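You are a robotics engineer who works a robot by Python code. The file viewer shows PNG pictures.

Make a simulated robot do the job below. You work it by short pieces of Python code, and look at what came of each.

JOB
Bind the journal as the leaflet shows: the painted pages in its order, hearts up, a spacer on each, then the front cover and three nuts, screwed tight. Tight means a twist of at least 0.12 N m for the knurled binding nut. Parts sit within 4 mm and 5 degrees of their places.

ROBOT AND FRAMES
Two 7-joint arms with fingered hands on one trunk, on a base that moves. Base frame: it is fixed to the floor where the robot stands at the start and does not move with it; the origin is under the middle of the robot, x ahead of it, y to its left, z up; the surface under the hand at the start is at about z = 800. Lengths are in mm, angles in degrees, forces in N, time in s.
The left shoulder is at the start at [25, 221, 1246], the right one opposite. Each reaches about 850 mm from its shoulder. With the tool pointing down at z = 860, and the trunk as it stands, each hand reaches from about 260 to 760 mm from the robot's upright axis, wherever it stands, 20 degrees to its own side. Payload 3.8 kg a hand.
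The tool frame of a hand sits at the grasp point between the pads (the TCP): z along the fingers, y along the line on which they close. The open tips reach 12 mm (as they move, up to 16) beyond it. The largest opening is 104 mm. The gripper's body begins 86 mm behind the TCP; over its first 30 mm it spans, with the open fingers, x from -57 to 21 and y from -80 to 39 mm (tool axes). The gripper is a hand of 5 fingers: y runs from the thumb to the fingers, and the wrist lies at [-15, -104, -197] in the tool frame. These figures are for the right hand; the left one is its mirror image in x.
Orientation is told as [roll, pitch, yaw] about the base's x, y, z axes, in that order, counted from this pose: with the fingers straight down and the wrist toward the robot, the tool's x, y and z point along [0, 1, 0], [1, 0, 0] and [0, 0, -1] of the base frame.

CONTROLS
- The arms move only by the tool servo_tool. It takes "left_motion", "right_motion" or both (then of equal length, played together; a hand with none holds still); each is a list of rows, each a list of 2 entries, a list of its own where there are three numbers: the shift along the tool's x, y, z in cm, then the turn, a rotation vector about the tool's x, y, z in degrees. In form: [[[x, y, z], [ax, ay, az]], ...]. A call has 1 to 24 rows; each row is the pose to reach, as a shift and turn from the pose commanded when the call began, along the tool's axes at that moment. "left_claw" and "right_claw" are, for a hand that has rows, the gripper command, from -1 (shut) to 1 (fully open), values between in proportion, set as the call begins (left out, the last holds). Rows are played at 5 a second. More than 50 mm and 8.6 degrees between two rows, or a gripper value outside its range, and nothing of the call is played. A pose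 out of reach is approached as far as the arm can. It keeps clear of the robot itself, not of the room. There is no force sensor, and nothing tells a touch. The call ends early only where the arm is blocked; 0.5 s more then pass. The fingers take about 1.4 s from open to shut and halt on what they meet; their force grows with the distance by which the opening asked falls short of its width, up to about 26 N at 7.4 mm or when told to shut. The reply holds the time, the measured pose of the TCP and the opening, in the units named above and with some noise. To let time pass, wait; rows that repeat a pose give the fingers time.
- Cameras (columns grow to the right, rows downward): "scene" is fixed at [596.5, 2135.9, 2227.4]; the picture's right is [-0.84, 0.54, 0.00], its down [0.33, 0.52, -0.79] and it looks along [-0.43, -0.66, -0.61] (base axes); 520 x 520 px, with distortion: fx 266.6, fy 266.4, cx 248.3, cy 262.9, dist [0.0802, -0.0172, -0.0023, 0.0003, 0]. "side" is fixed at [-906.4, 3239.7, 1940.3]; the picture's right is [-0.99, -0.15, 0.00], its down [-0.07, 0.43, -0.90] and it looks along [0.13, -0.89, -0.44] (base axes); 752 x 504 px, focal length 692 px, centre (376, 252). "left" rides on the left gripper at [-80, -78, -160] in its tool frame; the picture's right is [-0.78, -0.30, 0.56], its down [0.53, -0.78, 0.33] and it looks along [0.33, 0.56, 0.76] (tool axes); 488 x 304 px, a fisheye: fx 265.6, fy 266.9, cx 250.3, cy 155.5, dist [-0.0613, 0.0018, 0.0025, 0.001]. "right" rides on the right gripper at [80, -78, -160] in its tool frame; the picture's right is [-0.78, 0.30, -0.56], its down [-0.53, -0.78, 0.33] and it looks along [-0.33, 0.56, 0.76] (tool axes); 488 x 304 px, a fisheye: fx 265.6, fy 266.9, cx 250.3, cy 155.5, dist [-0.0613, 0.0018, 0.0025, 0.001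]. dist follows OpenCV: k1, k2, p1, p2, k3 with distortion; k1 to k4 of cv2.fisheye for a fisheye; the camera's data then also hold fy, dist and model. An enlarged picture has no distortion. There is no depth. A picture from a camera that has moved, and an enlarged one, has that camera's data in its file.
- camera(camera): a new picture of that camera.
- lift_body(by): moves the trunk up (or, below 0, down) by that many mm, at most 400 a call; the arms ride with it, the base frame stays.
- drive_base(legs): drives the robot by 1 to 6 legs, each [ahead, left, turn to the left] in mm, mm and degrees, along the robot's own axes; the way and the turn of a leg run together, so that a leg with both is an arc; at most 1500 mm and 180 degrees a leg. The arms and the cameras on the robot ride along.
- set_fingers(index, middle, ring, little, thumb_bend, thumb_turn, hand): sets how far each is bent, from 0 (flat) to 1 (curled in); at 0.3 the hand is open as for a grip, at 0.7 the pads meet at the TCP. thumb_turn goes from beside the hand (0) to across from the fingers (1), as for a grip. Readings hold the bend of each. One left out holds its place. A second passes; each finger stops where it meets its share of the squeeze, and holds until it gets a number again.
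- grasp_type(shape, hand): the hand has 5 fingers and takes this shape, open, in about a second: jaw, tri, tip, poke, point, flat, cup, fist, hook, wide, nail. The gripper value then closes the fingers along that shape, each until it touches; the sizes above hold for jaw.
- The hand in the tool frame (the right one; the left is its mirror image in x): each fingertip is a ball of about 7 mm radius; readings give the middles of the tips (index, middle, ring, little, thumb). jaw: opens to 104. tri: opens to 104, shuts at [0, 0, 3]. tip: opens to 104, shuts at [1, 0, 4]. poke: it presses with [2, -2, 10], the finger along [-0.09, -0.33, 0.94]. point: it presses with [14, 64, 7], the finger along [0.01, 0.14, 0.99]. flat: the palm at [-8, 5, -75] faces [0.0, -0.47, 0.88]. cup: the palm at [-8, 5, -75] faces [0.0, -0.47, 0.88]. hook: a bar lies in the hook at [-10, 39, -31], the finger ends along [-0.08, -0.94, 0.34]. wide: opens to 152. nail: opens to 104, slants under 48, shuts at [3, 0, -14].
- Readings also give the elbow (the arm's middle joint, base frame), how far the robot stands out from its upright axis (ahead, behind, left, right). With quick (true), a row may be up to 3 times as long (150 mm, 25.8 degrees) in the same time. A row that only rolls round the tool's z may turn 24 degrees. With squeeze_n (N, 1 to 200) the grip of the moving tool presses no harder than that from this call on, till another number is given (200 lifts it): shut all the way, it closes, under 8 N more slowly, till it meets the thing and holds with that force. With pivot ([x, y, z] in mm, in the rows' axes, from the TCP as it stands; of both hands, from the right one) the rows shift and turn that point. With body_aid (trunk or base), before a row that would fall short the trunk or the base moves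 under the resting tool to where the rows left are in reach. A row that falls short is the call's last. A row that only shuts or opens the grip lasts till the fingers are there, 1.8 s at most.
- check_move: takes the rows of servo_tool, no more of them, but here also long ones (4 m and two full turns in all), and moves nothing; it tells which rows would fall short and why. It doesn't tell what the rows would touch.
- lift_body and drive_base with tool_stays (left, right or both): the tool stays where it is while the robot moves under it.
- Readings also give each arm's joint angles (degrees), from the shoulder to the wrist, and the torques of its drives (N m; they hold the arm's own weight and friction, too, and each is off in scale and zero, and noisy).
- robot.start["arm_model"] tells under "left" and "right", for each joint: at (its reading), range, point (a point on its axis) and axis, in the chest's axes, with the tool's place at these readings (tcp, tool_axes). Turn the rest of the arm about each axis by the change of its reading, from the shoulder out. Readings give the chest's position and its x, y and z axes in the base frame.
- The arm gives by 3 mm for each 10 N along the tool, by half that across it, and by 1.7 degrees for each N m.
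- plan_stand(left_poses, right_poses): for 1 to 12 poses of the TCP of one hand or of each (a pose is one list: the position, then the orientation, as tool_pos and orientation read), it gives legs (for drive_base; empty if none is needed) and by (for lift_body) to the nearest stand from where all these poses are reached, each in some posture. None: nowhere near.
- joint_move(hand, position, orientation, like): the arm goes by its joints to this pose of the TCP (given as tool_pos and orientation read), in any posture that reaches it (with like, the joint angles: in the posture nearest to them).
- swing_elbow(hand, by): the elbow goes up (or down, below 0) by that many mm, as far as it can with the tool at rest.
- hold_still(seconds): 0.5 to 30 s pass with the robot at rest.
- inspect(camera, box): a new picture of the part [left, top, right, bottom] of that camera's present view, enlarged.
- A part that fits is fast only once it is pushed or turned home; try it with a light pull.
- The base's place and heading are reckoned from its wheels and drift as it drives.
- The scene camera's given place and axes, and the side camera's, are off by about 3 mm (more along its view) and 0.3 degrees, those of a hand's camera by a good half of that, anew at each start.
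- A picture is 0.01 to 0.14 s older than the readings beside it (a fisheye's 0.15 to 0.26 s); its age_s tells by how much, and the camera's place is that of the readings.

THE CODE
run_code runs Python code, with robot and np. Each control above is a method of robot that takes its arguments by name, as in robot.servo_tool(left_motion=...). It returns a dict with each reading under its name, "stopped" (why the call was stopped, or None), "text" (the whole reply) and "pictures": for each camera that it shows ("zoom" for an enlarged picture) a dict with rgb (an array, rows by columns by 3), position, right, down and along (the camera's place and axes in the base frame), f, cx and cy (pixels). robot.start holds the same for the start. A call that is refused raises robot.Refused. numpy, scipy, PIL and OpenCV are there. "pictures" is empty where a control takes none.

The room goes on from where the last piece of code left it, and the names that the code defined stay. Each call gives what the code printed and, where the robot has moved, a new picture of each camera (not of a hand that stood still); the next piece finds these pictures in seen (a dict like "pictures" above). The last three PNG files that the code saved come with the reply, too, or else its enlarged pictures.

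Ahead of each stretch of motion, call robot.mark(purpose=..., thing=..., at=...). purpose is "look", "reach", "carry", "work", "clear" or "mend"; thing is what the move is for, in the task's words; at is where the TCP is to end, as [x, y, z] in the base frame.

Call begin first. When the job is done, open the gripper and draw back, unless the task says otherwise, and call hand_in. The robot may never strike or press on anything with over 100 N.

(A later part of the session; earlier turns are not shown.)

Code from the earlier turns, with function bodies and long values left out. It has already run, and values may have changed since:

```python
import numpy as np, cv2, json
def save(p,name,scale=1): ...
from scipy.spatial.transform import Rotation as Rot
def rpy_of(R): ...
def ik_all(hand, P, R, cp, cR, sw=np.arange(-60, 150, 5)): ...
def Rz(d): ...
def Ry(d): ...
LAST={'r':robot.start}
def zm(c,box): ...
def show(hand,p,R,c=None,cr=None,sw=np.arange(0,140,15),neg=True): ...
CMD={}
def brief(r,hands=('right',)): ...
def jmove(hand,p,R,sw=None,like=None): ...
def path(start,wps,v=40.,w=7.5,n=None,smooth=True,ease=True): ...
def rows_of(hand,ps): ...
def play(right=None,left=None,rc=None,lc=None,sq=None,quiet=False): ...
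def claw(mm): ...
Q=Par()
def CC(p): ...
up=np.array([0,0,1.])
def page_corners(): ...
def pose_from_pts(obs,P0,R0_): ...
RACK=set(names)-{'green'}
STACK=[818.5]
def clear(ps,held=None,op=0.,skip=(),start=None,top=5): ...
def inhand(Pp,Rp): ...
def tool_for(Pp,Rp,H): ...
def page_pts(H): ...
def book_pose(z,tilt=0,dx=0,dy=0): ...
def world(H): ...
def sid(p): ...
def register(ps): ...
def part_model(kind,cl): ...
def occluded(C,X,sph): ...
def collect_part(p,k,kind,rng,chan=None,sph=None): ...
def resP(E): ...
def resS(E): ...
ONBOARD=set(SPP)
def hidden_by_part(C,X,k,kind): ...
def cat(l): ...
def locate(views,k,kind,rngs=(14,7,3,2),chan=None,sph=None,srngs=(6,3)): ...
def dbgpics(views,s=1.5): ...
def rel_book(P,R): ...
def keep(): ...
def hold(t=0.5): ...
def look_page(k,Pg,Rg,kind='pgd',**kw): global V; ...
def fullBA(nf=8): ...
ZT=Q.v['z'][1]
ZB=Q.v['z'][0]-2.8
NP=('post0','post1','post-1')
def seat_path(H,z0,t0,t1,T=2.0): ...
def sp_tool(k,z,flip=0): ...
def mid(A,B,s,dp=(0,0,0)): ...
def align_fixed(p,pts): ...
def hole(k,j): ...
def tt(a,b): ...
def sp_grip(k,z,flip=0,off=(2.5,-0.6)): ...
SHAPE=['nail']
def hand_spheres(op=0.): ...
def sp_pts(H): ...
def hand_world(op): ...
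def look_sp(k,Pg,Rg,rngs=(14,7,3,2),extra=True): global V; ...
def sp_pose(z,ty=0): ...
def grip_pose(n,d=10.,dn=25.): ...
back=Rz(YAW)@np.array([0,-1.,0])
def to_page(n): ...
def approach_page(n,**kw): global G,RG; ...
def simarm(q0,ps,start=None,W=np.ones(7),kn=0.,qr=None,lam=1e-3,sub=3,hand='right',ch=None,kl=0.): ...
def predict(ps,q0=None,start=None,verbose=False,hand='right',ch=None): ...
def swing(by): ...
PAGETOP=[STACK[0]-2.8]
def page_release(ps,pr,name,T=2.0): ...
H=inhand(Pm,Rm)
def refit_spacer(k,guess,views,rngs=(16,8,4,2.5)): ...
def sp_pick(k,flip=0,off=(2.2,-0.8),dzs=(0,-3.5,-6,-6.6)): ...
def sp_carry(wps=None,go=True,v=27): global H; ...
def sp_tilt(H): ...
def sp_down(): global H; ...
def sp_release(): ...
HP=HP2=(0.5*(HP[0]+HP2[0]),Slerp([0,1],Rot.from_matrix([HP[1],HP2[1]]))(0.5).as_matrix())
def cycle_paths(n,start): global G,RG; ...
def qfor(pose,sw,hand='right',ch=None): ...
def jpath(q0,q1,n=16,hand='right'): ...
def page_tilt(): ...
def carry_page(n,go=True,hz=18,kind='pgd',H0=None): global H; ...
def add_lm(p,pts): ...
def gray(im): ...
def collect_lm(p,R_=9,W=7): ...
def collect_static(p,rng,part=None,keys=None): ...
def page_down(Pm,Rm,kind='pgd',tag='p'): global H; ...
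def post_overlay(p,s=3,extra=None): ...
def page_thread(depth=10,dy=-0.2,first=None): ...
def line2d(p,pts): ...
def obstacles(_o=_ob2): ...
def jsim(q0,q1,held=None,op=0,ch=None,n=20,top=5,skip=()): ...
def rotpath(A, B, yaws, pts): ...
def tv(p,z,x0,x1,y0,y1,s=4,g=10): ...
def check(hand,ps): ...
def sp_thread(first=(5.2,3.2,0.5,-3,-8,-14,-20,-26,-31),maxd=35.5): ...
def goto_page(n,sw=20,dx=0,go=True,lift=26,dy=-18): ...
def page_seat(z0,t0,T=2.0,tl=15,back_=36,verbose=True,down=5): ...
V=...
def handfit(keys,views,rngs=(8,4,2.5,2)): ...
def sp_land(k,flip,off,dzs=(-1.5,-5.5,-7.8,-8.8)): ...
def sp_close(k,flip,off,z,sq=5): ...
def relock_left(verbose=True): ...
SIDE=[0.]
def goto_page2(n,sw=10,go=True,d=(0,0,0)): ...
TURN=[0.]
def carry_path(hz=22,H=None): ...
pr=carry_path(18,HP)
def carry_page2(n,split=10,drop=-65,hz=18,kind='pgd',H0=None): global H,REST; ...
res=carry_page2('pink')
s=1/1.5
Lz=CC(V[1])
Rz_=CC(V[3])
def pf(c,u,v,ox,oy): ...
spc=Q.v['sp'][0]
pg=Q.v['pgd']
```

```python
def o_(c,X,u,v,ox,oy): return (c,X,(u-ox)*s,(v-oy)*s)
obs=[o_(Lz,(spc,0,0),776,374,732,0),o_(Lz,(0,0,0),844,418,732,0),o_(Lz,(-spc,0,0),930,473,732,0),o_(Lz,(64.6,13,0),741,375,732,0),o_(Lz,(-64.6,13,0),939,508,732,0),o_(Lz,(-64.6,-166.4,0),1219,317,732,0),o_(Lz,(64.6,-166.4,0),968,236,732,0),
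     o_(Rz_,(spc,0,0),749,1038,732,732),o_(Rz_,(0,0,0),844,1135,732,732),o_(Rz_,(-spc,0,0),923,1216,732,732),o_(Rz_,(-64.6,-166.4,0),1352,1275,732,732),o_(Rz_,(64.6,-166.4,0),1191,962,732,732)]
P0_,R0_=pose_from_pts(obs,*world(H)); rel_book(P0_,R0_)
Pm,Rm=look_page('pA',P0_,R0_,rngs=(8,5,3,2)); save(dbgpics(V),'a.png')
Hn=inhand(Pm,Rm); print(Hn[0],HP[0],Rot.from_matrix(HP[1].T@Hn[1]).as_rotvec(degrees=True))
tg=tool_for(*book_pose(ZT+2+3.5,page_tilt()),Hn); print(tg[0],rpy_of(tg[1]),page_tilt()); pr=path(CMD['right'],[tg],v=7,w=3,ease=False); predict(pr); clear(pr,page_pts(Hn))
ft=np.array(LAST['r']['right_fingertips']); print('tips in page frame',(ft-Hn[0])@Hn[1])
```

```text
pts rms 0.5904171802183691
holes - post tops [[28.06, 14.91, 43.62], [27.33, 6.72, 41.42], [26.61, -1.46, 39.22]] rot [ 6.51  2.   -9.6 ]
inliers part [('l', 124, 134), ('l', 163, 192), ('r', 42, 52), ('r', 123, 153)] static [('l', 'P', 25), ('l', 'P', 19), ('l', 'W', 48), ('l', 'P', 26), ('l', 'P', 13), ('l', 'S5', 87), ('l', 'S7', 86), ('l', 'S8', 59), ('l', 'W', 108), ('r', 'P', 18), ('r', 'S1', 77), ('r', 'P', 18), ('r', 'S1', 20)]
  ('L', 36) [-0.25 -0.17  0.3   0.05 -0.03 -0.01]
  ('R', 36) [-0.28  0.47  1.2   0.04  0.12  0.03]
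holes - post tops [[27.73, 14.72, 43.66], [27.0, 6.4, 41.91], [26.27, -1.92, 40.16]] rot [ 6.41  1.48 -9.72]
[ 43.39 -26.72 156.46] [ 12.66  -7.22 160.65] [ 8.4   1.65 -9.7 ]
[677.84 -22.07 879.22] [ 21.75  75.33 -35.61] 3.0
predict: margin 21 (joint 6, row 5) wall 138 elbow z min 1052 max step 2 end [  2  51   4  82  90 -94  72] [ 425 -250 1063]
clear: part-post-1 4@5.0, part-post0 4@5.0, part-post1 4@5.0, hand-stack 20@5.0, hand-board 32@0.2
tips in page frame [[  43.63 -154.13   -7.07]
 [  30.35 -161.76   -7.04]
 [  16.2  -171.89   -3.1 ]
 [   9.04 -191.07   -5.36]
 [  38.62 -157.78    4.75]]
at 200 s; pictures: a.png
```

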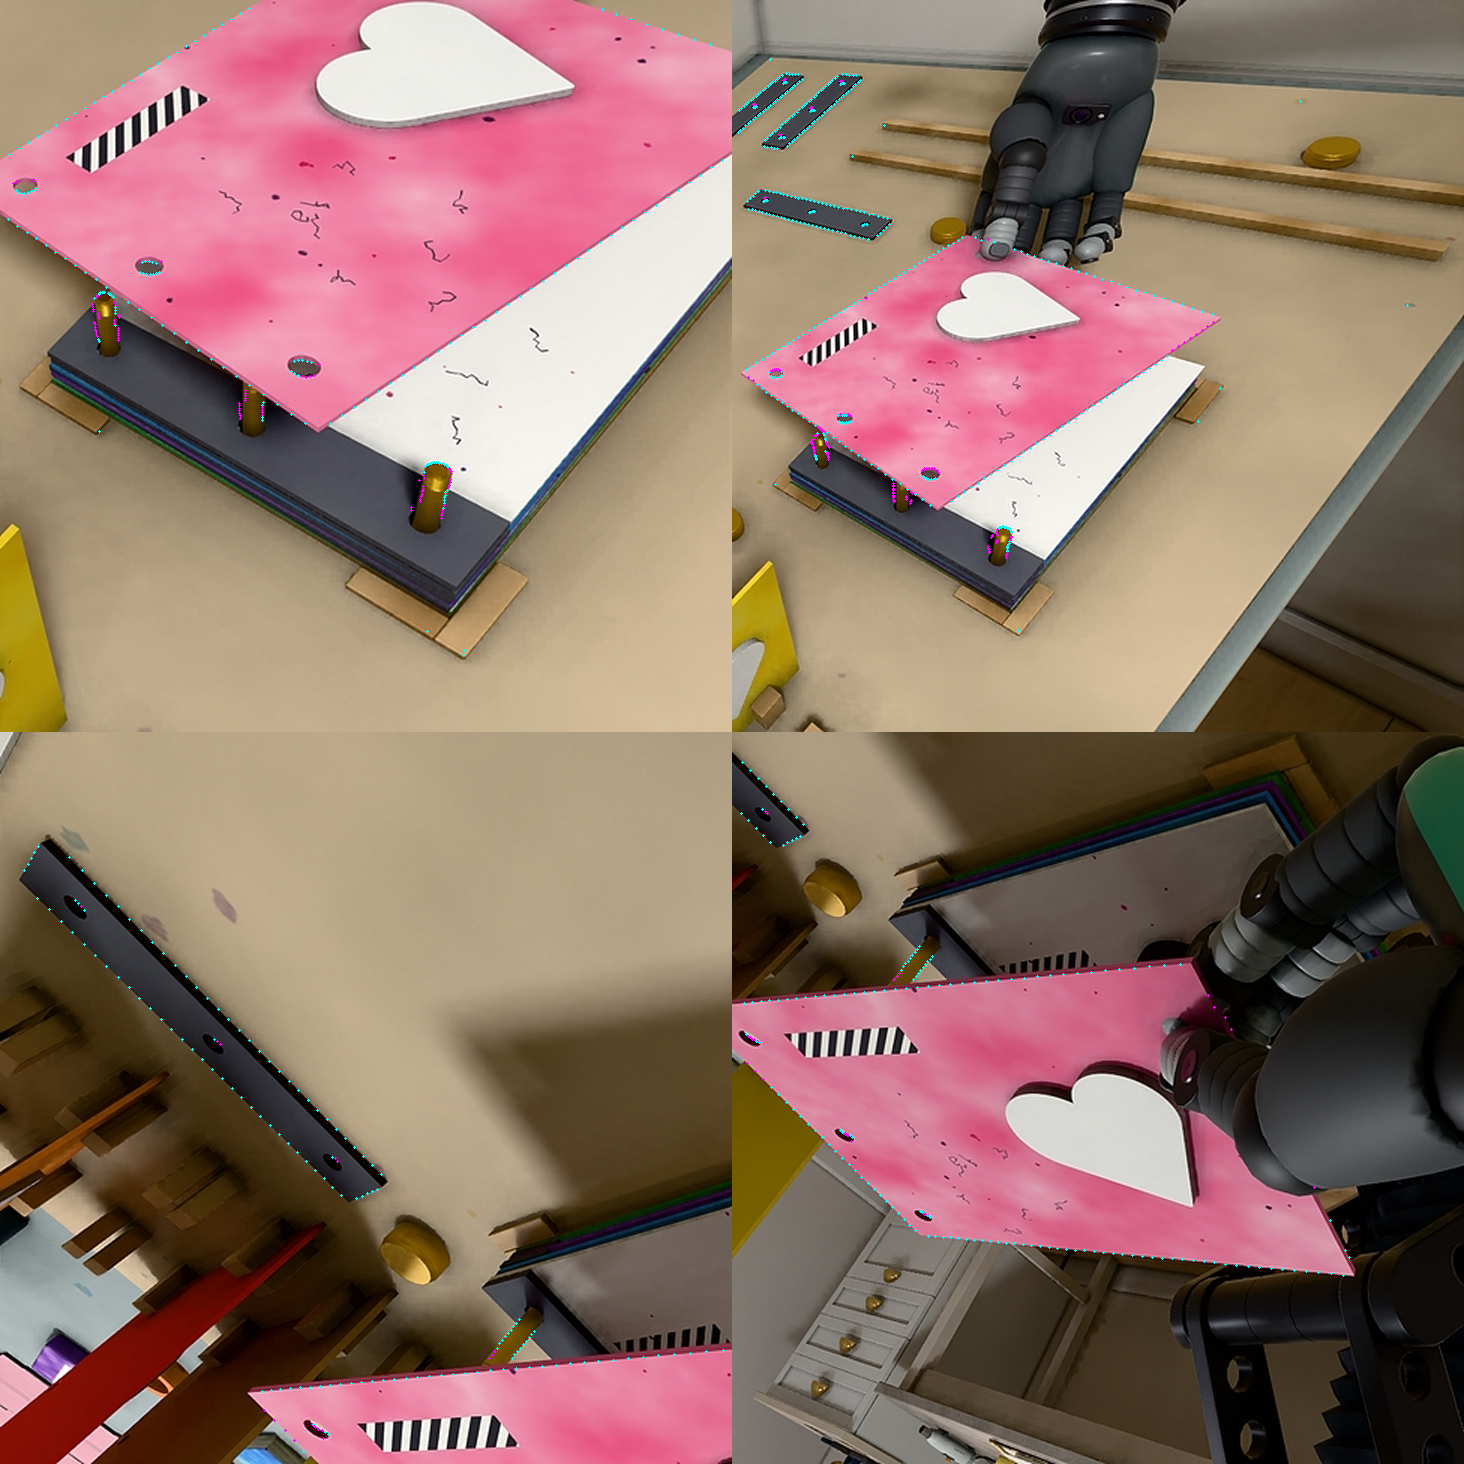

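```python
H=inhand(Pm,Rm); tg=tool_for(*book_pose(ZT+7.5,page_tilt()),H); pr=path(CMD['right'],[tg],v=7,w=3.2)
r=play(right=pr); r=hold(); print(r['right_fingertips'])
Pm,Rm=look_page('pB',*world(H),rngs=(14,8,4,2)); Hn=inhand(Pm,Rm); print(Hn[0]-H[0]); H=Hn; save(dbgpics(V),'a.png')
```

```text
t=202.0 stopped=None
 right: pos [677.6, -22.0, 881.4] rpy [21.6, 75.2, -35.8] open 0.1 q [1.8, 51.5, 3.7, 82.3, 90.5, -93.9, 72.0] el [425.4, -249.9, 1066.1] wall 139
   err [-0.24  0.07  0.18] rot [-0.11 -0.08 -0.05] tq [8.53, 10.35, 4.7, 5.02, 0.91, -0.08, -0.14]
 chest [173.3, 128.8, 1246.8]
[[5.3, 5.6, 4.1], [-10.2, 3.9, 4.0], [-26.6, -1.7, 0.6], [-42.4, 1.2, -12.3], [0.9, -5.5, 1.6]]
inliers part [('l', 119, 138), ('l', 179, 189), ('r', 38, 50), ('r', 122, 156)] static [('l', 'W', 60), ('l', 'S5', 87), ('l', 'S7', 86), ('l', 'S8', 59), ('l', 'W', 108), ('r', 'P', 15), ('r', 'S1', 43), ('r', 'P', 16)]
  ('L', 37) [ 0.05 -0.29  0.16  0.03  0.    0.01]
  ('R', 37) [ 0.27 -0.25  0.13 -0.    0.03  0.02]
holes - post tops [[1.33, 0.03, 4.7], [1.32, -0.33, 5.66], [1.31, -0.68, 6.61]] rot [-3.27 -1.09 -0.44]
[ 0.81  2.09 -0.46]
at 202 s; pictures: scene, right, side, a.png
```

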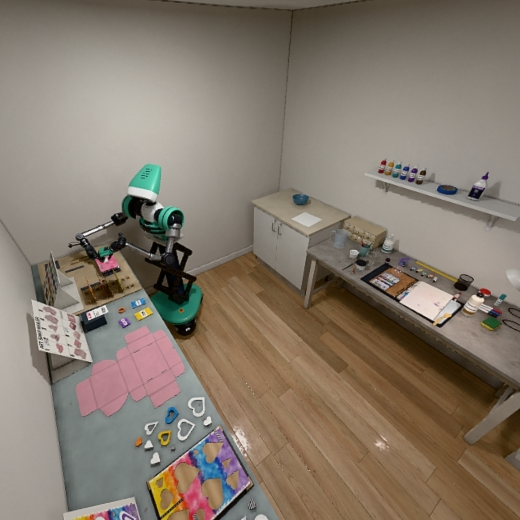

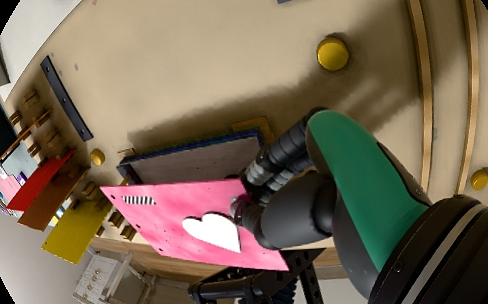

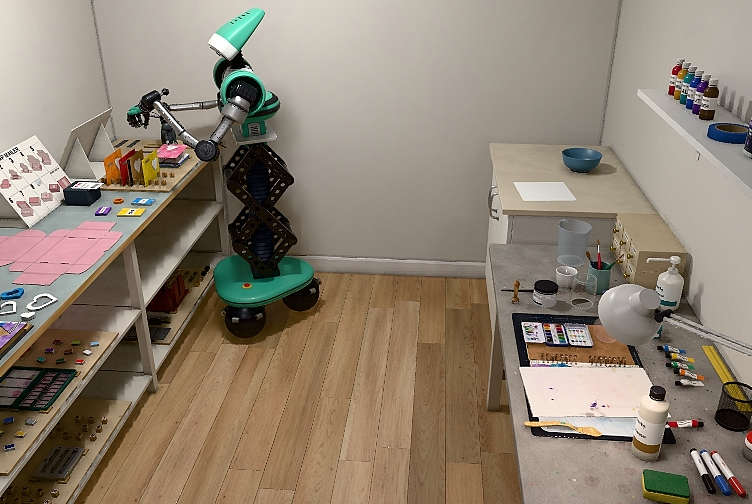

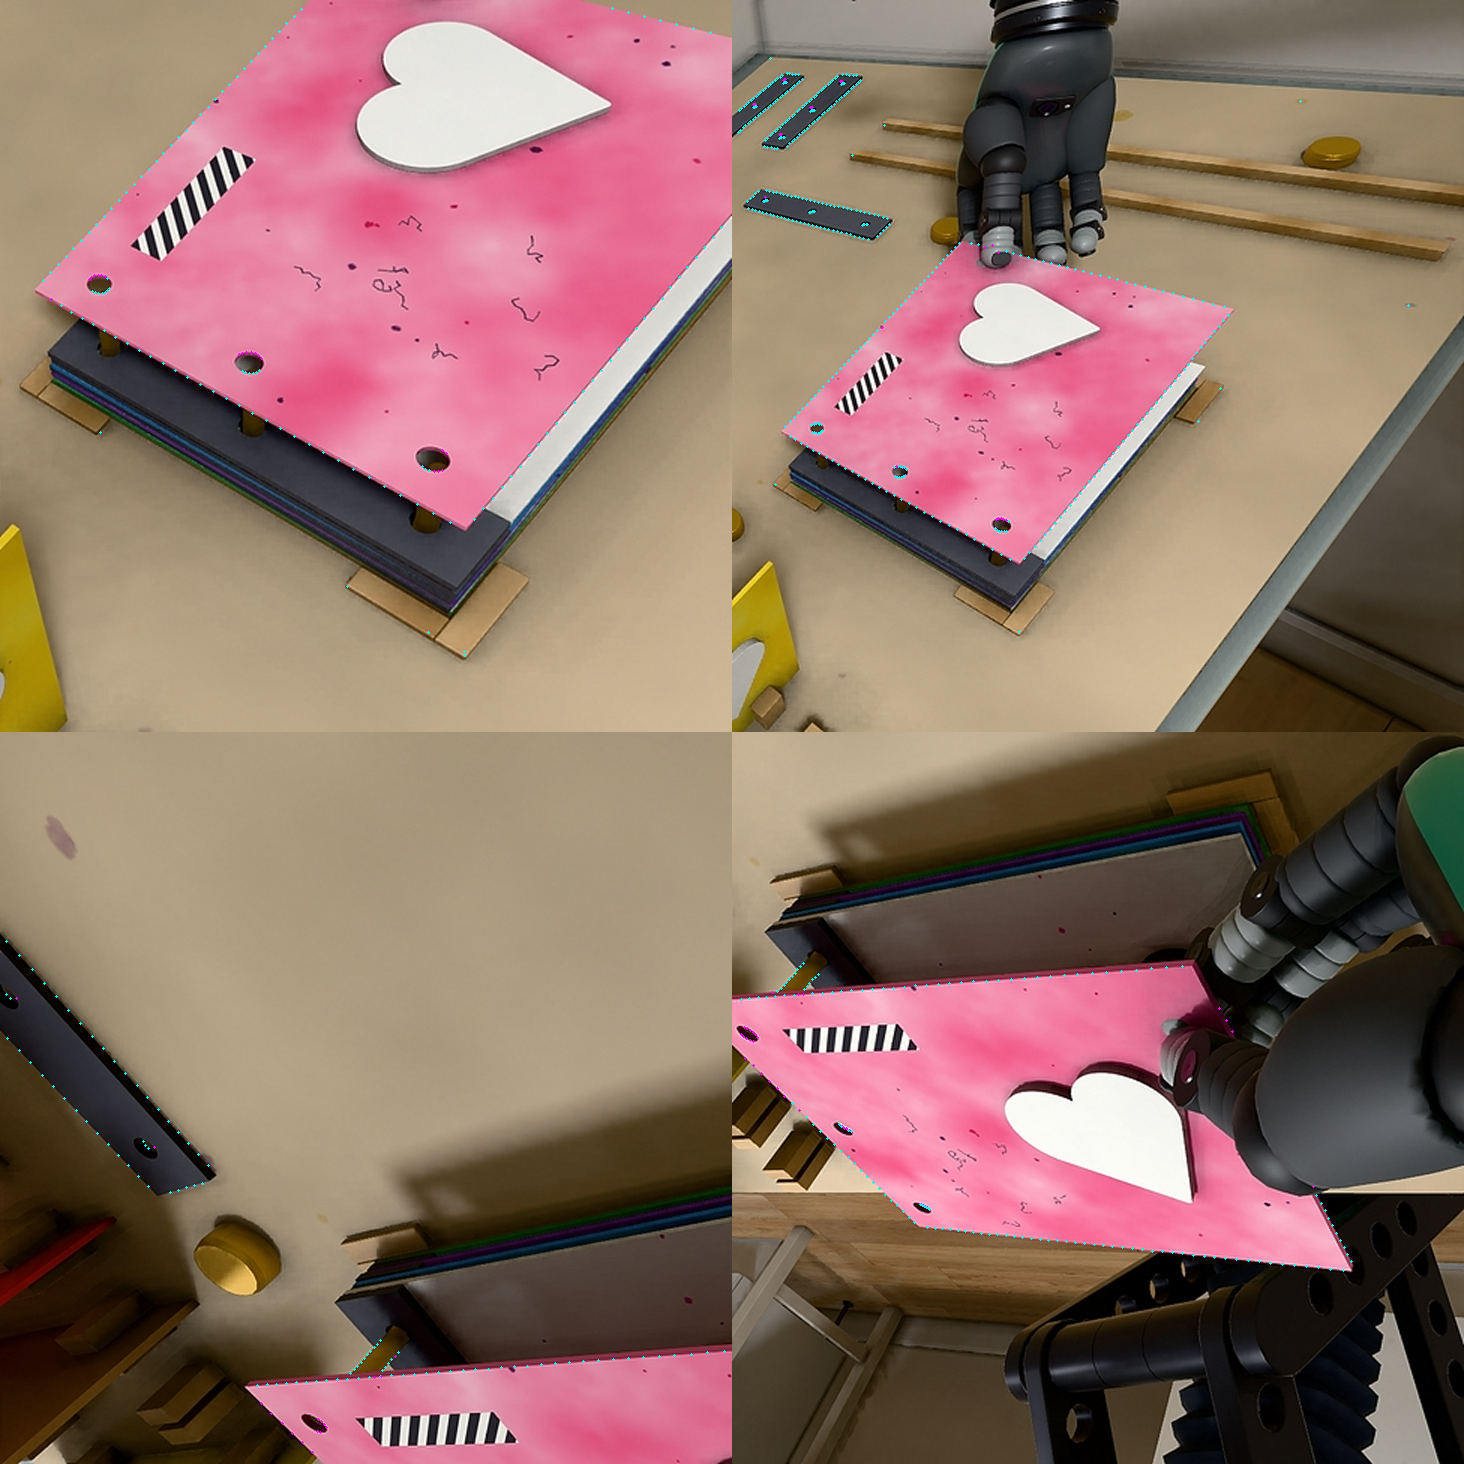

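```python
clear([tool_for(*book_pose(ZT-9,page_tilt()+1.26),H)],skip=NP)
tt_=page_thread(depth=9,first=5.0); ps,pr=page_seat(ZT-9,tt_,tl=4,back_=34)
```

```text
clear: hand-stack 9@1.0, hand-board 24@1.0, hand-N2 27@1.0, hand-rails 51@1.0, hand-wall 125@0.2
t=204.0 stopped=None
 right: pos [678.8, -21.6, 868.3] rpy [15.0, 75.6, -41.7] open 0.1 q [4.1, 50.8, 1.0, 79.6, 89.2, -94.4, 71.4] el [431.6, -241.9, 1060.0] wall 147
   err [ 1.03 -0.09 -0.26] rot [-0.09  0.23  0.04] tq [7.93, 11.11, 4.72, 5.51, 0.83, -0.11, -0.05]
 chest [173.4, 128.8, 1246.8]
[[5.3, 5.6, 4.1], [-10.2, 3.9, 4.0], [-26.6, -1.7, 0.6], [-42.4, 1.2, -12.3], [0.9, -5.5, 1.6]]
tilt 9.7534797628233 z 869.6588419716966
clear: part-spine 2@3.0, part-stack 5@3.0, hand-stack 10@0.2, hand-board 24@0.2, part-board 25@3.0
clear: hand-stack 5@0.2, hand-board 19@6.0, hand-N2 26@6.0, hand-rails 40@6.0, hand-N3 105@6.0
predict: margin 21 (joint 6, row 9) wall 130 elbow z min 1063 max step 2 end [  2  55   0  82  85 -94  75] [ 431 -259 1078]
at 204 s; pictures: scene, right, side, b.png
```

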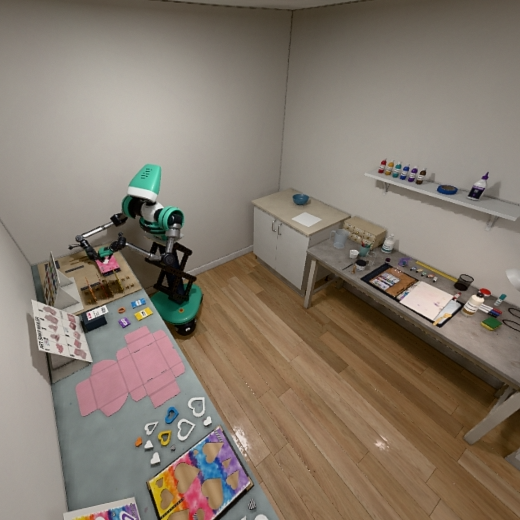

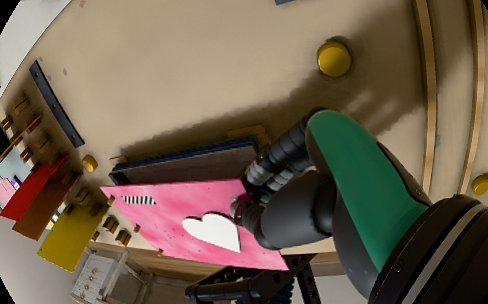

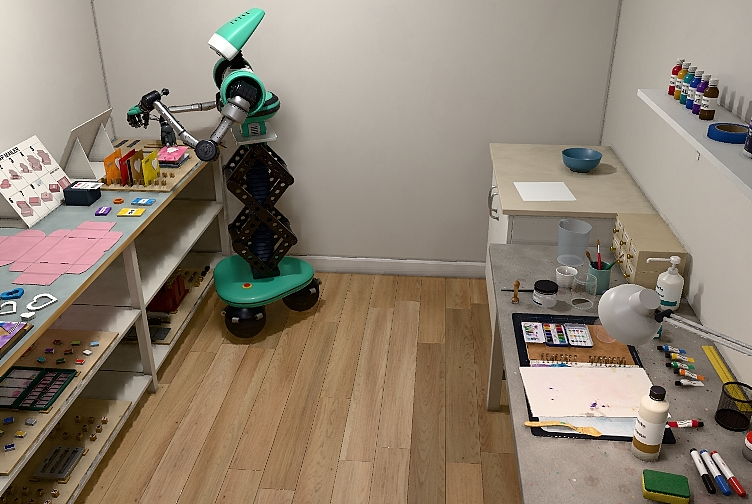

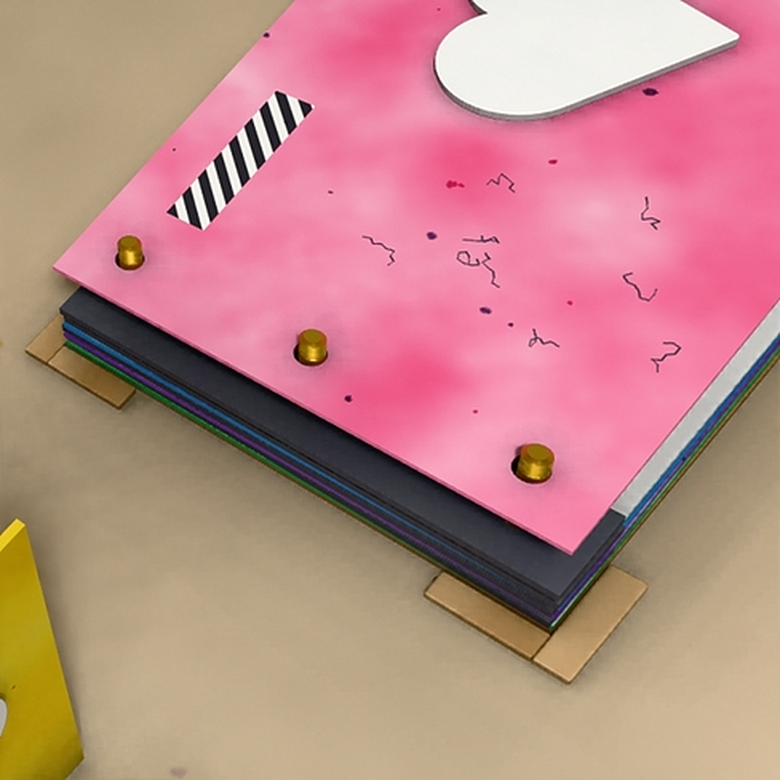

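```python
page_release(ps,pr,'pink page')
```

```text
t=206.6 stopped=None
 right: pos [679.9, -53.4, 862.6] rpy [-2.5, 67.8, -58.3] open 15.2 q [2.8, 55.1, 0.3, 81.6, 84.9, -94.8, 74.5] el [432.3, -256.3, 1077.4] wall 133
   err [ 0.08  0.09 -0.34] rot [-0.05  0.09  0.08] tq [8.47, 11.78, 4.89, 4.66, 0.64, -0.31, -0.03]
 chest [173.3, 128.7, 1246.8]
at 207 s; pictures: scene, right, side, a.png
```

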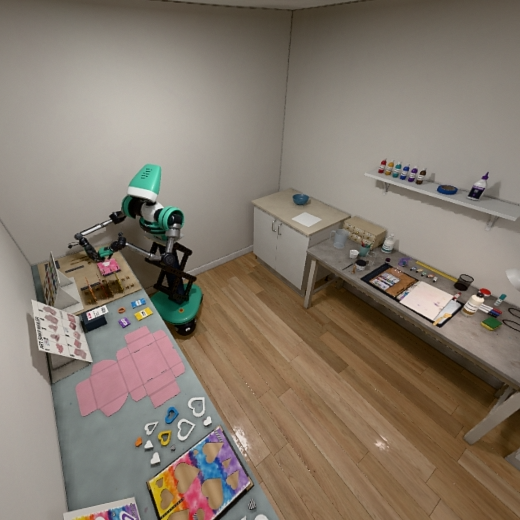

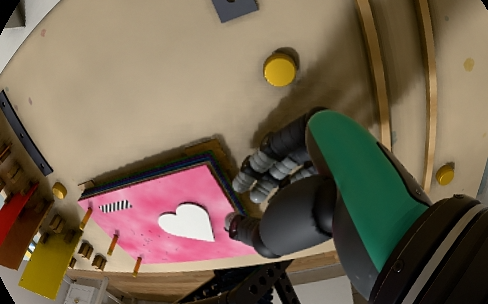

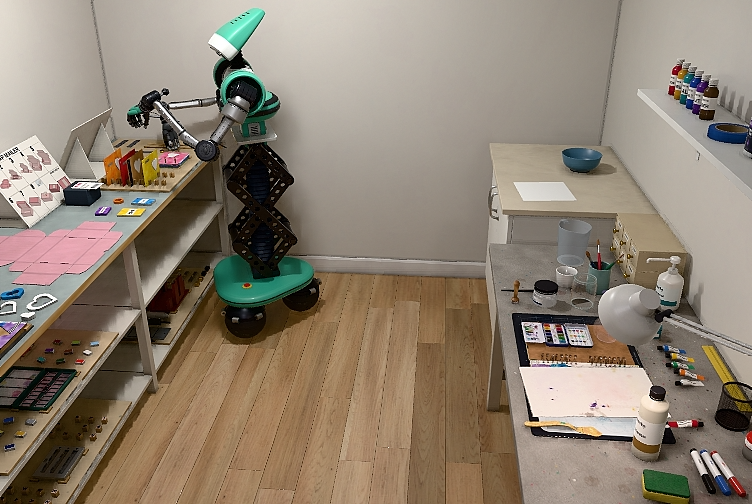

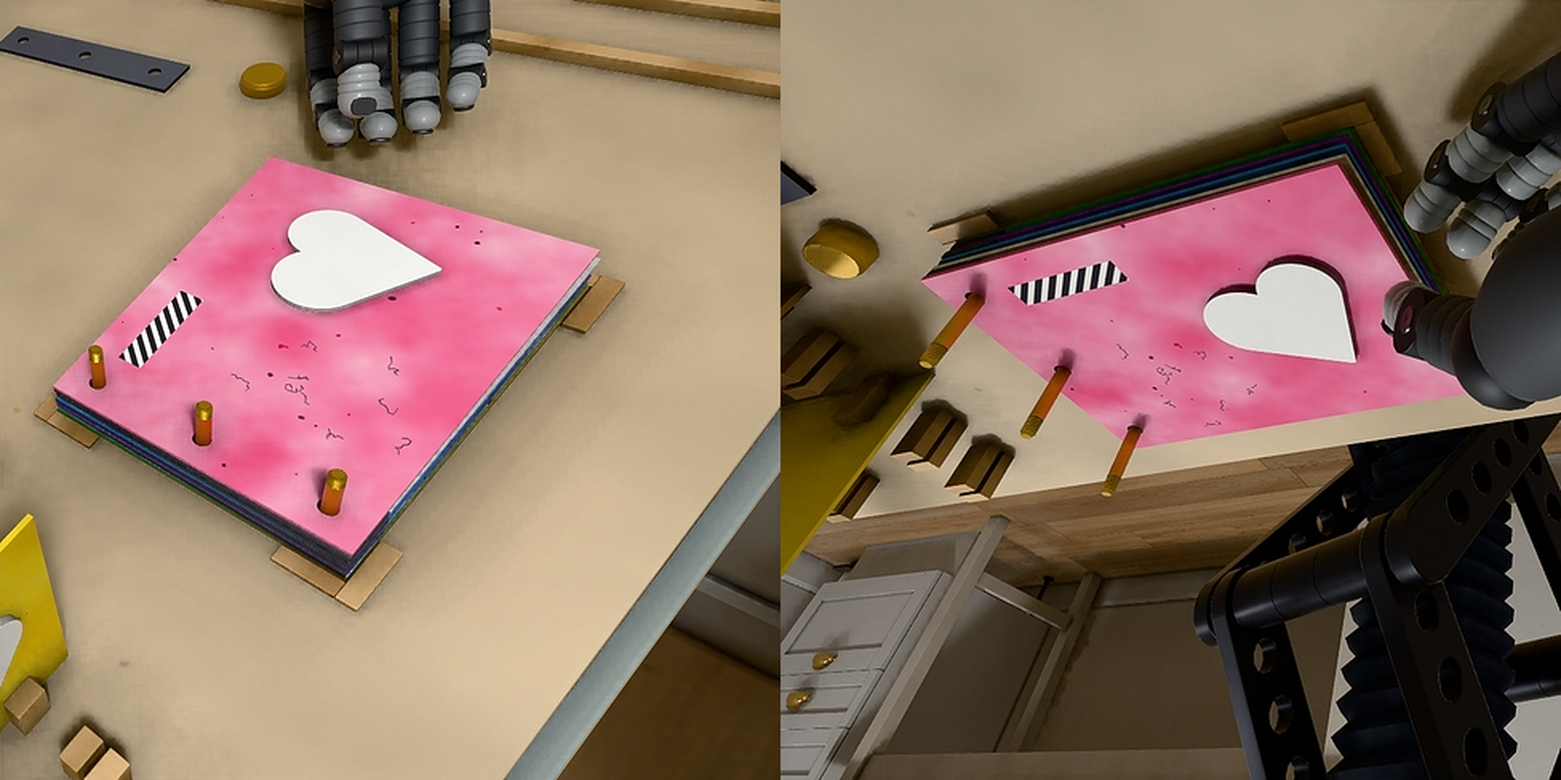

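```python
def chest_for(bx,by,hd,L):
    return np.array([bx,by,0])+Rz(hd)@np.array([-15+0.284*L,0,1247-1.03*L]), Rz(hd)@Ry(3+L*0.058)
CH=lambda L: chest_for(188.6,135.8,25.4,L)
SIDE[0]=0; TURN[0]=0
for L in(50,70,90,110,130,200,230,260):
    ch=CH(L); out=[]
    for k,fl in(('S5',0),('S7',0),('S8',0),('S1',0)):
        g=sp_grip(k,ZB-9.5,fl); so=[x for x in ik_all('right',*g,*ch,sw=[30]) if x[1][5]<0 and x[1][1]<100]
        out.append((k,so[0][1].round().astype(int).tolist() if so else None))
    print(L,out)
for L in(0,70,110,130):
    ch=CH(L)
    for n in('red','orange'):
        G_,R_=grip_pose(n); pre=(G_+back*78+up*32,R_)
        for sw in(5,15,25):
            try: q1=qfor(pre,sw,ch=ch)
            except: print(L,n,sw,'no'); continue
            a,b,c=cycle_paths(n,pre); print(L,n,sw,end=' '); predict(a+b+c[:2],q1,pre,ch=ch)
```

```text
50 [('S5', [55, 39, -5, 28, 65, -91, -102]), ('S7', [51, 43, 1, 28, 42, -49, -22]), ('S8', None), ('S1', [43, 22, -19, 65, 61, -79, -63])]
70 [('S5', [51, 40, -1, 38, 65, -95, -97]), ('S7', [47, 44, 5, 38, 39, -54, -18]), ('S8', None), ('S1', [43, 23, -18, 70, 61, -82, -60])]
90 [('S5', [49, 42, 1, 45, 66, -98, -93]), ('S7', [45, 45, 7, 45, 38, -58, -16]), ('S8', None), ('S1', [44, 24, -17, 74, 61, -85, -57])]
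110 [('S5', [49, 43, 3, 50, 67, -101, -90]), ('S7', [44, 46, 10, 50, 38, -62, -14]), ('S8', None), ('S1', [45, 25, -16, 78, 62, -87, -55])]
130 [('S5', [49, 44, 5, 55, 68, -103, -87]), ('S7', [44, 47, 11, 54, 38, -66, -13]), ('S8', None), ('S1', [47, 25, -15, 81, 62, -89, -52])]
200 [('S5', [52, 48, 8, 65, 73, -111, -78]), ('S7', [47, 51, 15, 64, 39, -76, -10]), ('S8', [79, 49, -12, 30, 39, -63, -14]), ('S1', [54, 28, -14, 90, 66, -97, -44])]
230 [('S5', [55, 50, 8, 68, 75, -113, -75]), ('S7', [50, 53, 15, 66, 40, -80, -9]), ('S8', [80, 51, -10, 36, 39, -69, -12]), ('S1', [58, 29, -13, 93, 68, -101, -40])]
260 [('S5', [59, 52, 7, 70, 78, -116, -72]), ('S7', [54, 56, 15, 68, 41, -84, -8]), ('S8', [83, 53, -10, 40, 39, -73, -11]), ('S1', [63, 29, -13, 94, 70, -103, -37])]
0 red 5 predict: margin 11 (joint 6, row 33) wall 188 elbow z min 952 max step 9 end [  -1   34   21   87   74 -101   76] [ 389 -203 1007]
0 red 15 predict: margin 19 (joint 6, row 33) wall 156 elbow z min 952 max step 9 end [ -4  42  15  87  84 -93  78] [ 393 -235 1032]
0 red 25 predict: margin 27 (joint 6, row 33) wall 128 elbow z min 956 max step 9 end [ -7  51   8  87  93 -86  78] [ 401 -261 1061]
0 orange 5 predict: margin 10 (joint 6, row 33) wall 194 elbow z min 959 max step 9 end [   0   32   22   87   73 -102   76] [ 389 -198 1003]
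0 orange 15 predict: margin 18 (joint 6, row 33) wall 159 elbow z min 962 max step 9 end [ -4  41  16  87  83 -94  78] [ 393 -232 1029]
0 orange 25 predict: margin 27 (joint 6, row 33) wall 130 elbow z min 968 max step 9 end [ -7  50   8  87  93 -86  78] [ 401 -260 1060]
70 red 5 predict: margin 2 (joint 6, row 33) wall 191 elbow z min 877 max step 8 end [   1   33   30   99   77 -111   85] [ 399 -200  932]
70 red 15 predict: margin 11 (joint 6, row 33) wall 154 elbow z min 877 max step 8 end [  -5   42   26   99   86 -102   87] [ 397 -237  961]
70 red 25 predict: margin 18 (joint 4, row 17) wall 123 elbow z min 882 max step 8 end [-10  51  23  99  95 -93  87] [ 400 -268  995]
70 orange 5 predict: margin -0 (joint 6, row 33) wall 202 elbow z min 883 max step 8 end [   3   31   31   99   75 -113   85] [ 400 -189  926]
70 orange 15 predict: margin 9 (joint 6, row 33) wall 163 elbow z min 886 max step 8 end [  -3   40   27   99   84 -104   86] [ 397 -228  953]
70 orange 25 predict: margin 17 (joint 6, row 33) wall 131 elbow z min 893 max step 8 end [ -9  49  23  99  93 -96  87] [ 398 -260  985]
110 red 5 predict: margin -4 (joint 6, row 33) wall 198 elbow z min 834 max step 7 end [   5   33   34  104   80 -117   91] [ 412 -192  889]
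110 red 15 predict: margin 5 (joint 6, row 33) wall 159 elbow z min 835 max step 7 end [  -2   41   31  104   88 -108   92] [ 406 -232  917]
110 red 25 predict: margin 12 (joint 4, row 17) wall 126 elbow z min 841 max step 7 end [ -9  50  30 104  96 -99  91] [ 404 -264  951]
110 orange 5 predict: margin -7 (joint 6, row 33) wall 210 elbow z min 841 max step 7 end [   7   30   35  104   77 -120   90] [ 415 -180  883]
110 orange 15 predict: margin 3 (joint 6, row 33) wall 169 elbow z min 844 max step 7 end [   0   39   32  104   86 -111   92] [ 407 -221  908]
110 orange 25 predict: margin 11 (joint 6, row 33) wall 136 elbow z min 852 max step 7 end [  -7   47   30  104   94 -102   92] [ 404 -255  940]
130 red 5 predict: margin -7 (joint 6, row 33) wall 202 elbow z min 813 max step 7 end [   7   32   36  107   81 -121   94] [ 422 -187  867]
130 red 15 predict: margin 2 (joint 6, row 33) wall 162 elbow z min 814 max step 7 end [   0   41   34  107   89 -111   95] [ 413 -228  895]
130 red 25 predict: margin 10 (joint 4, row 17) wall 130 elbow z min 821 max step 7 end [  -8   49   33  107   97 -103   94] [ 408 -261  928]
130 orange 5 predict: margin -10 (joint 6, row 33) wall 215 elbow z min 821 max step 7 end [  10   30   37  107   78 -123   93] [ 425 -175  861]
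130 orange 15 predict: margin -0 (joint 6, row 33) wall 173 elbow z min 824 max step 7 end [   2   38   34  107   87 -114   94] [ 415 -217  886]
130 orange 25 predict: margin 8 (joint 6, row 33) wall 139 elbow z min 832 max step 7 end [  -5   46   33  107   94 -105   94] [ 409 -251  917]
at 207 s; pictures: none, as the robot has not moved
```

```python
q0=np.array(LAST['r']['right_joint angles'])
g=sp_grip('S5',955); hov=(g[0]+[-10,0,0],g[1]); q1=qfor(hov,42); print(q1.round()); c=jsim(q0,q1,op=16,top=6)
if c>10:
    robot.mark(purpose='reach',thing='spacer',at=[865,-78,806])
    jmove('right',*hov,like=q1)
    r=robot.lift_body(by=-75,tool_stays='left'); LAST['r']=r; CMD['right']=(hov[0]+[0,0,-75],hov[1]); brief(r); print(r['left_tool_pos'])
    r=robot.grasp_type(shape='nail',hand='right'); LAST['r']=r; SHAPE[0]='nail'
    Q.v['S5w']=Q.v['S5'].copy()
    tgp=sp_grip('S5',ZB+3,0,(2.0,-0.8)); tgp=(tgp[0]+[-2.5,.7,0],tgp[1])
    d=path(CMD['right'],[(tgp[0]+[0,0,24],tgp[1]),tgp],v=16)
    print(len(d)); c1=clear(d[:3],op=97); c2=clear(d[3:],op=40,start=d[2]); o=predict(d+[sp_grip('S5',ZB-9)])
    if min(c1,c2)>5 and check('right',d+[sp_grip('S5',ZB-10)]):
        r=play(right=d,rc=claw(34)); r=hold(); print(r['right_fingertips'],r['right_opening'])
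        V=[zm('right',[140,110,320,290])]; register(V)
        save(tv(V[0],ZB+2.8,790,920,-130,-30,6),'a.png')
```

```text
[ 53.  48. -15.  44.  79. -97. -88.]
  jsim wall 130 tcp [(678, -54, 863), (704, -57, 880), (733, -65, 895), (768, -73, 910), (810, -78, 928), (857, -78, 955)]
clear: hand-stack 18@0.2, hand-board 20@0.2, hand-N2 22@1.2, hand-rails 39@0.2, hand-leaflet 60@20.0, hand-N3 106@0.2
t=210.1 stopped=None
 right: pos [857.1, -79.9, 955.0] rpy [0.2, -0.2, 94.1] open 15.2 q [52.5, 47.4, -14.6, 44.6, 78.6, -97.2, -88.0] el [552.5, -170.3, 1131.6] wall 212
   err [ 0.45 -1.69  0.  ] rot [0.19 0.21 0.13] tq [14.86, 6.92, 2.76, 6.14, 0.76, -0.08, -0.04]
 chest [173.3, 128.7, 1246.8]
t=212.0 stopped=None
 right: pos [857.4, -77.8, 881.3] rpy [0.2, -0.2, 94.0] open 15.2 q [48.3, 45.5, -0.7, 53.9, 71.9, -102.3, -85.3] el [554.1, -168.3, 1029.2] wall 214
   err [0.75 0.41 1.3 ] rot [0.19 0.21 0.03] tq [12.92, 8.11, 2.68, 6.33, 0.91, 0.06, -0.09]
 chest [191.1, 137.9, 1169.4]
[622.3, 320.4, 1082.2]
6
clear: hand-rails 34@3.0, hand-board 38@3.0, hand-leaflet 84@0.2, hand-easel 99@3.0, hand-N2 99@3.0
clear: hand-board 9@3.0, hand-rails 26@3.0, hand-N2 88@3.0, hand-leaflet 94@0.2, hand-wall 113@0.2
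predict: margin 14 (joint 6, row 1) wall 218 elbow z min 1025 max step 4 end [ 51  42  -4  39  69 -95 -96] [ 561 -145 1028]
check 7 every row is in reach
t=214.9 stopped=None
 right: pos [863.2, -76.6, 817.0] rpy [0.3, -0.2, 94.0] open 33.0 q [49.9, 42.4, -3.3, 42.5, 69.2, -96.0, -93.9] el [559.1, -150.7, 1023.2] wall 231
   err [-0.44  0.74 -0.66] rot [0.18 0.31 0.03] tq [13.62, 8.57, 2.69, 7.12, 0.95, -0.2, 0.0]
 chest [191.3, 137.9, 1169.4]
[[2.8, 23.6, -14.7], [-8.8, -3.9, -47.2], [-24.9, -6.7, -54.8], [-35.4, -7.9, -62.6], [1.4, -24.9, -14.6]] 34.3
at 215 s; pictures: scene, right, side, a.png
```

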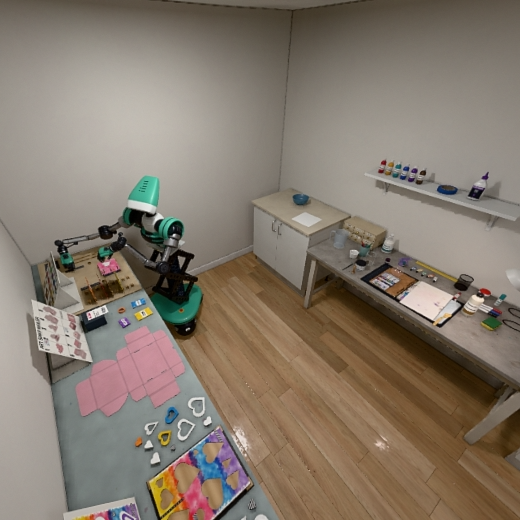

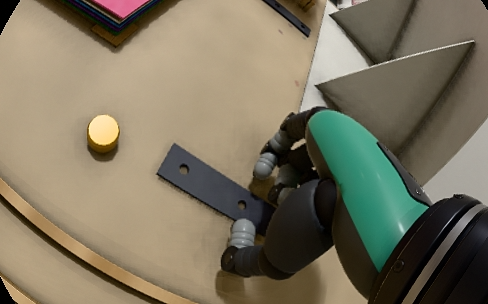

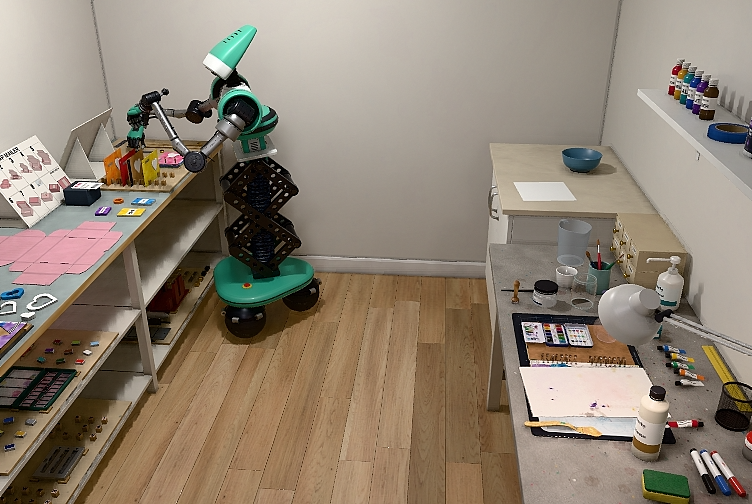

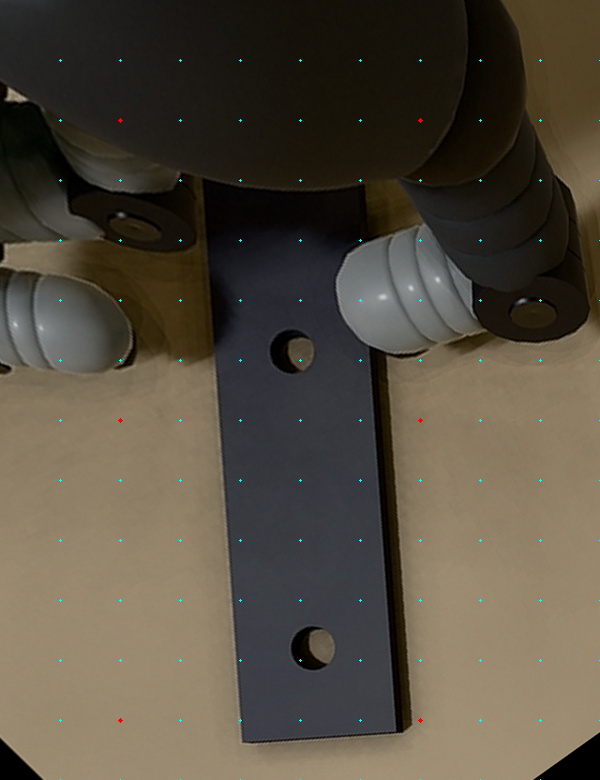

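```python
def sp_pick2(k,flip=0,off=(2.0,-0.6),zl=-9.8):
    r=play(right=[sp_grip(k,ZB+dz,flip,off) for dz in(-2,-6,-8.6,zl)]); ez=r['right_tool_pos'][2]-CMD['right'][0][2]
    if ez<0.7:
        zl-=1.3; r=play(right=[sp_grip(k,ZB+zl,flip,off)])
    robot.mark(purpose='carry',thing='spacer',at=[630,135,float(STACK[0])])
    r=play(right=[CMD['right']],rc=-1,sq=5,quiet=True); print(r['right_fingertips'],r['right_opening'])
    ok=17<r['right_opening']<27
    if ok:
        r=play(right=[sp_grip(k,ZB+zl+dz,flip,off) for dz in(8,16,24)],quiet=True); print(r['right_fingertips'],r['right_opening'])
        ONBOARD.discard(k)
    save(zm('right',[140,110,320,270]),'a.png',1.4); return ok
Q.v['S5']=np.array([861.8,-78.7,4.0])
ok=sp_pick2('S5')
if ok: save(relock_left(),'b.png')
```

```text
t=216.5 stopped=None
 right: pos [863.9, -78.5, 806.3] rpy [0.2, -0.2, 94.0] open 34.8 q [50.2, 41.8, -3.6, 40.2, 68.8, -94.8, -95.5] el [560.7, -143.5, 1025.4] wall 238
   err [ 0.15 -0.54  1.44] rot [0.19 0.21 0.  ] tq [12.89, 6.93, 1.26, 5.73, 0.35, 0.08, -0.16]
 chest [190.9, 138.7, 1170.6]
[[3.1, 18.0, -14.3], [-8.8, -3.9, -47.2], [-24.9, -6.7, -54.8], [-35.4, -7.9, -62.6], [2.1, -19.6, -13.9]] 26.0
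[[2.8, 17.1, -12.5], [-9.4, -4.1, -55.6], [-25.3, -6.9, -62.2], [-35.8, -6.7, -68.2], [3.0, -18.7, -15.1]] 20.1
left shot [ 1.46  0.16 -0.85 -0.15  0.1  -0.15] was [-0.05 -1.38 -0.29 -0.02  0.03 -0.06] raw-ref [-0.2 -0.9  1. ] [('P', 37, 51), ('P', 45, 51), ('P', 50, 51), ('S1', 25, 25), ('S7', 12, 30), ('S8', 22, 43), ('W', 66, 72), ('P', 38, 49), ('P', 38, 51), ('P', 50, 51), ('W', 42, 60)] [('top', 132, 183), ('top', 84, 112)] top [ 0.17  0.49  0.54 -0.07 -0.11  0.41]
at 218 s; pictures: scene, right, side, a.png, b.png
```

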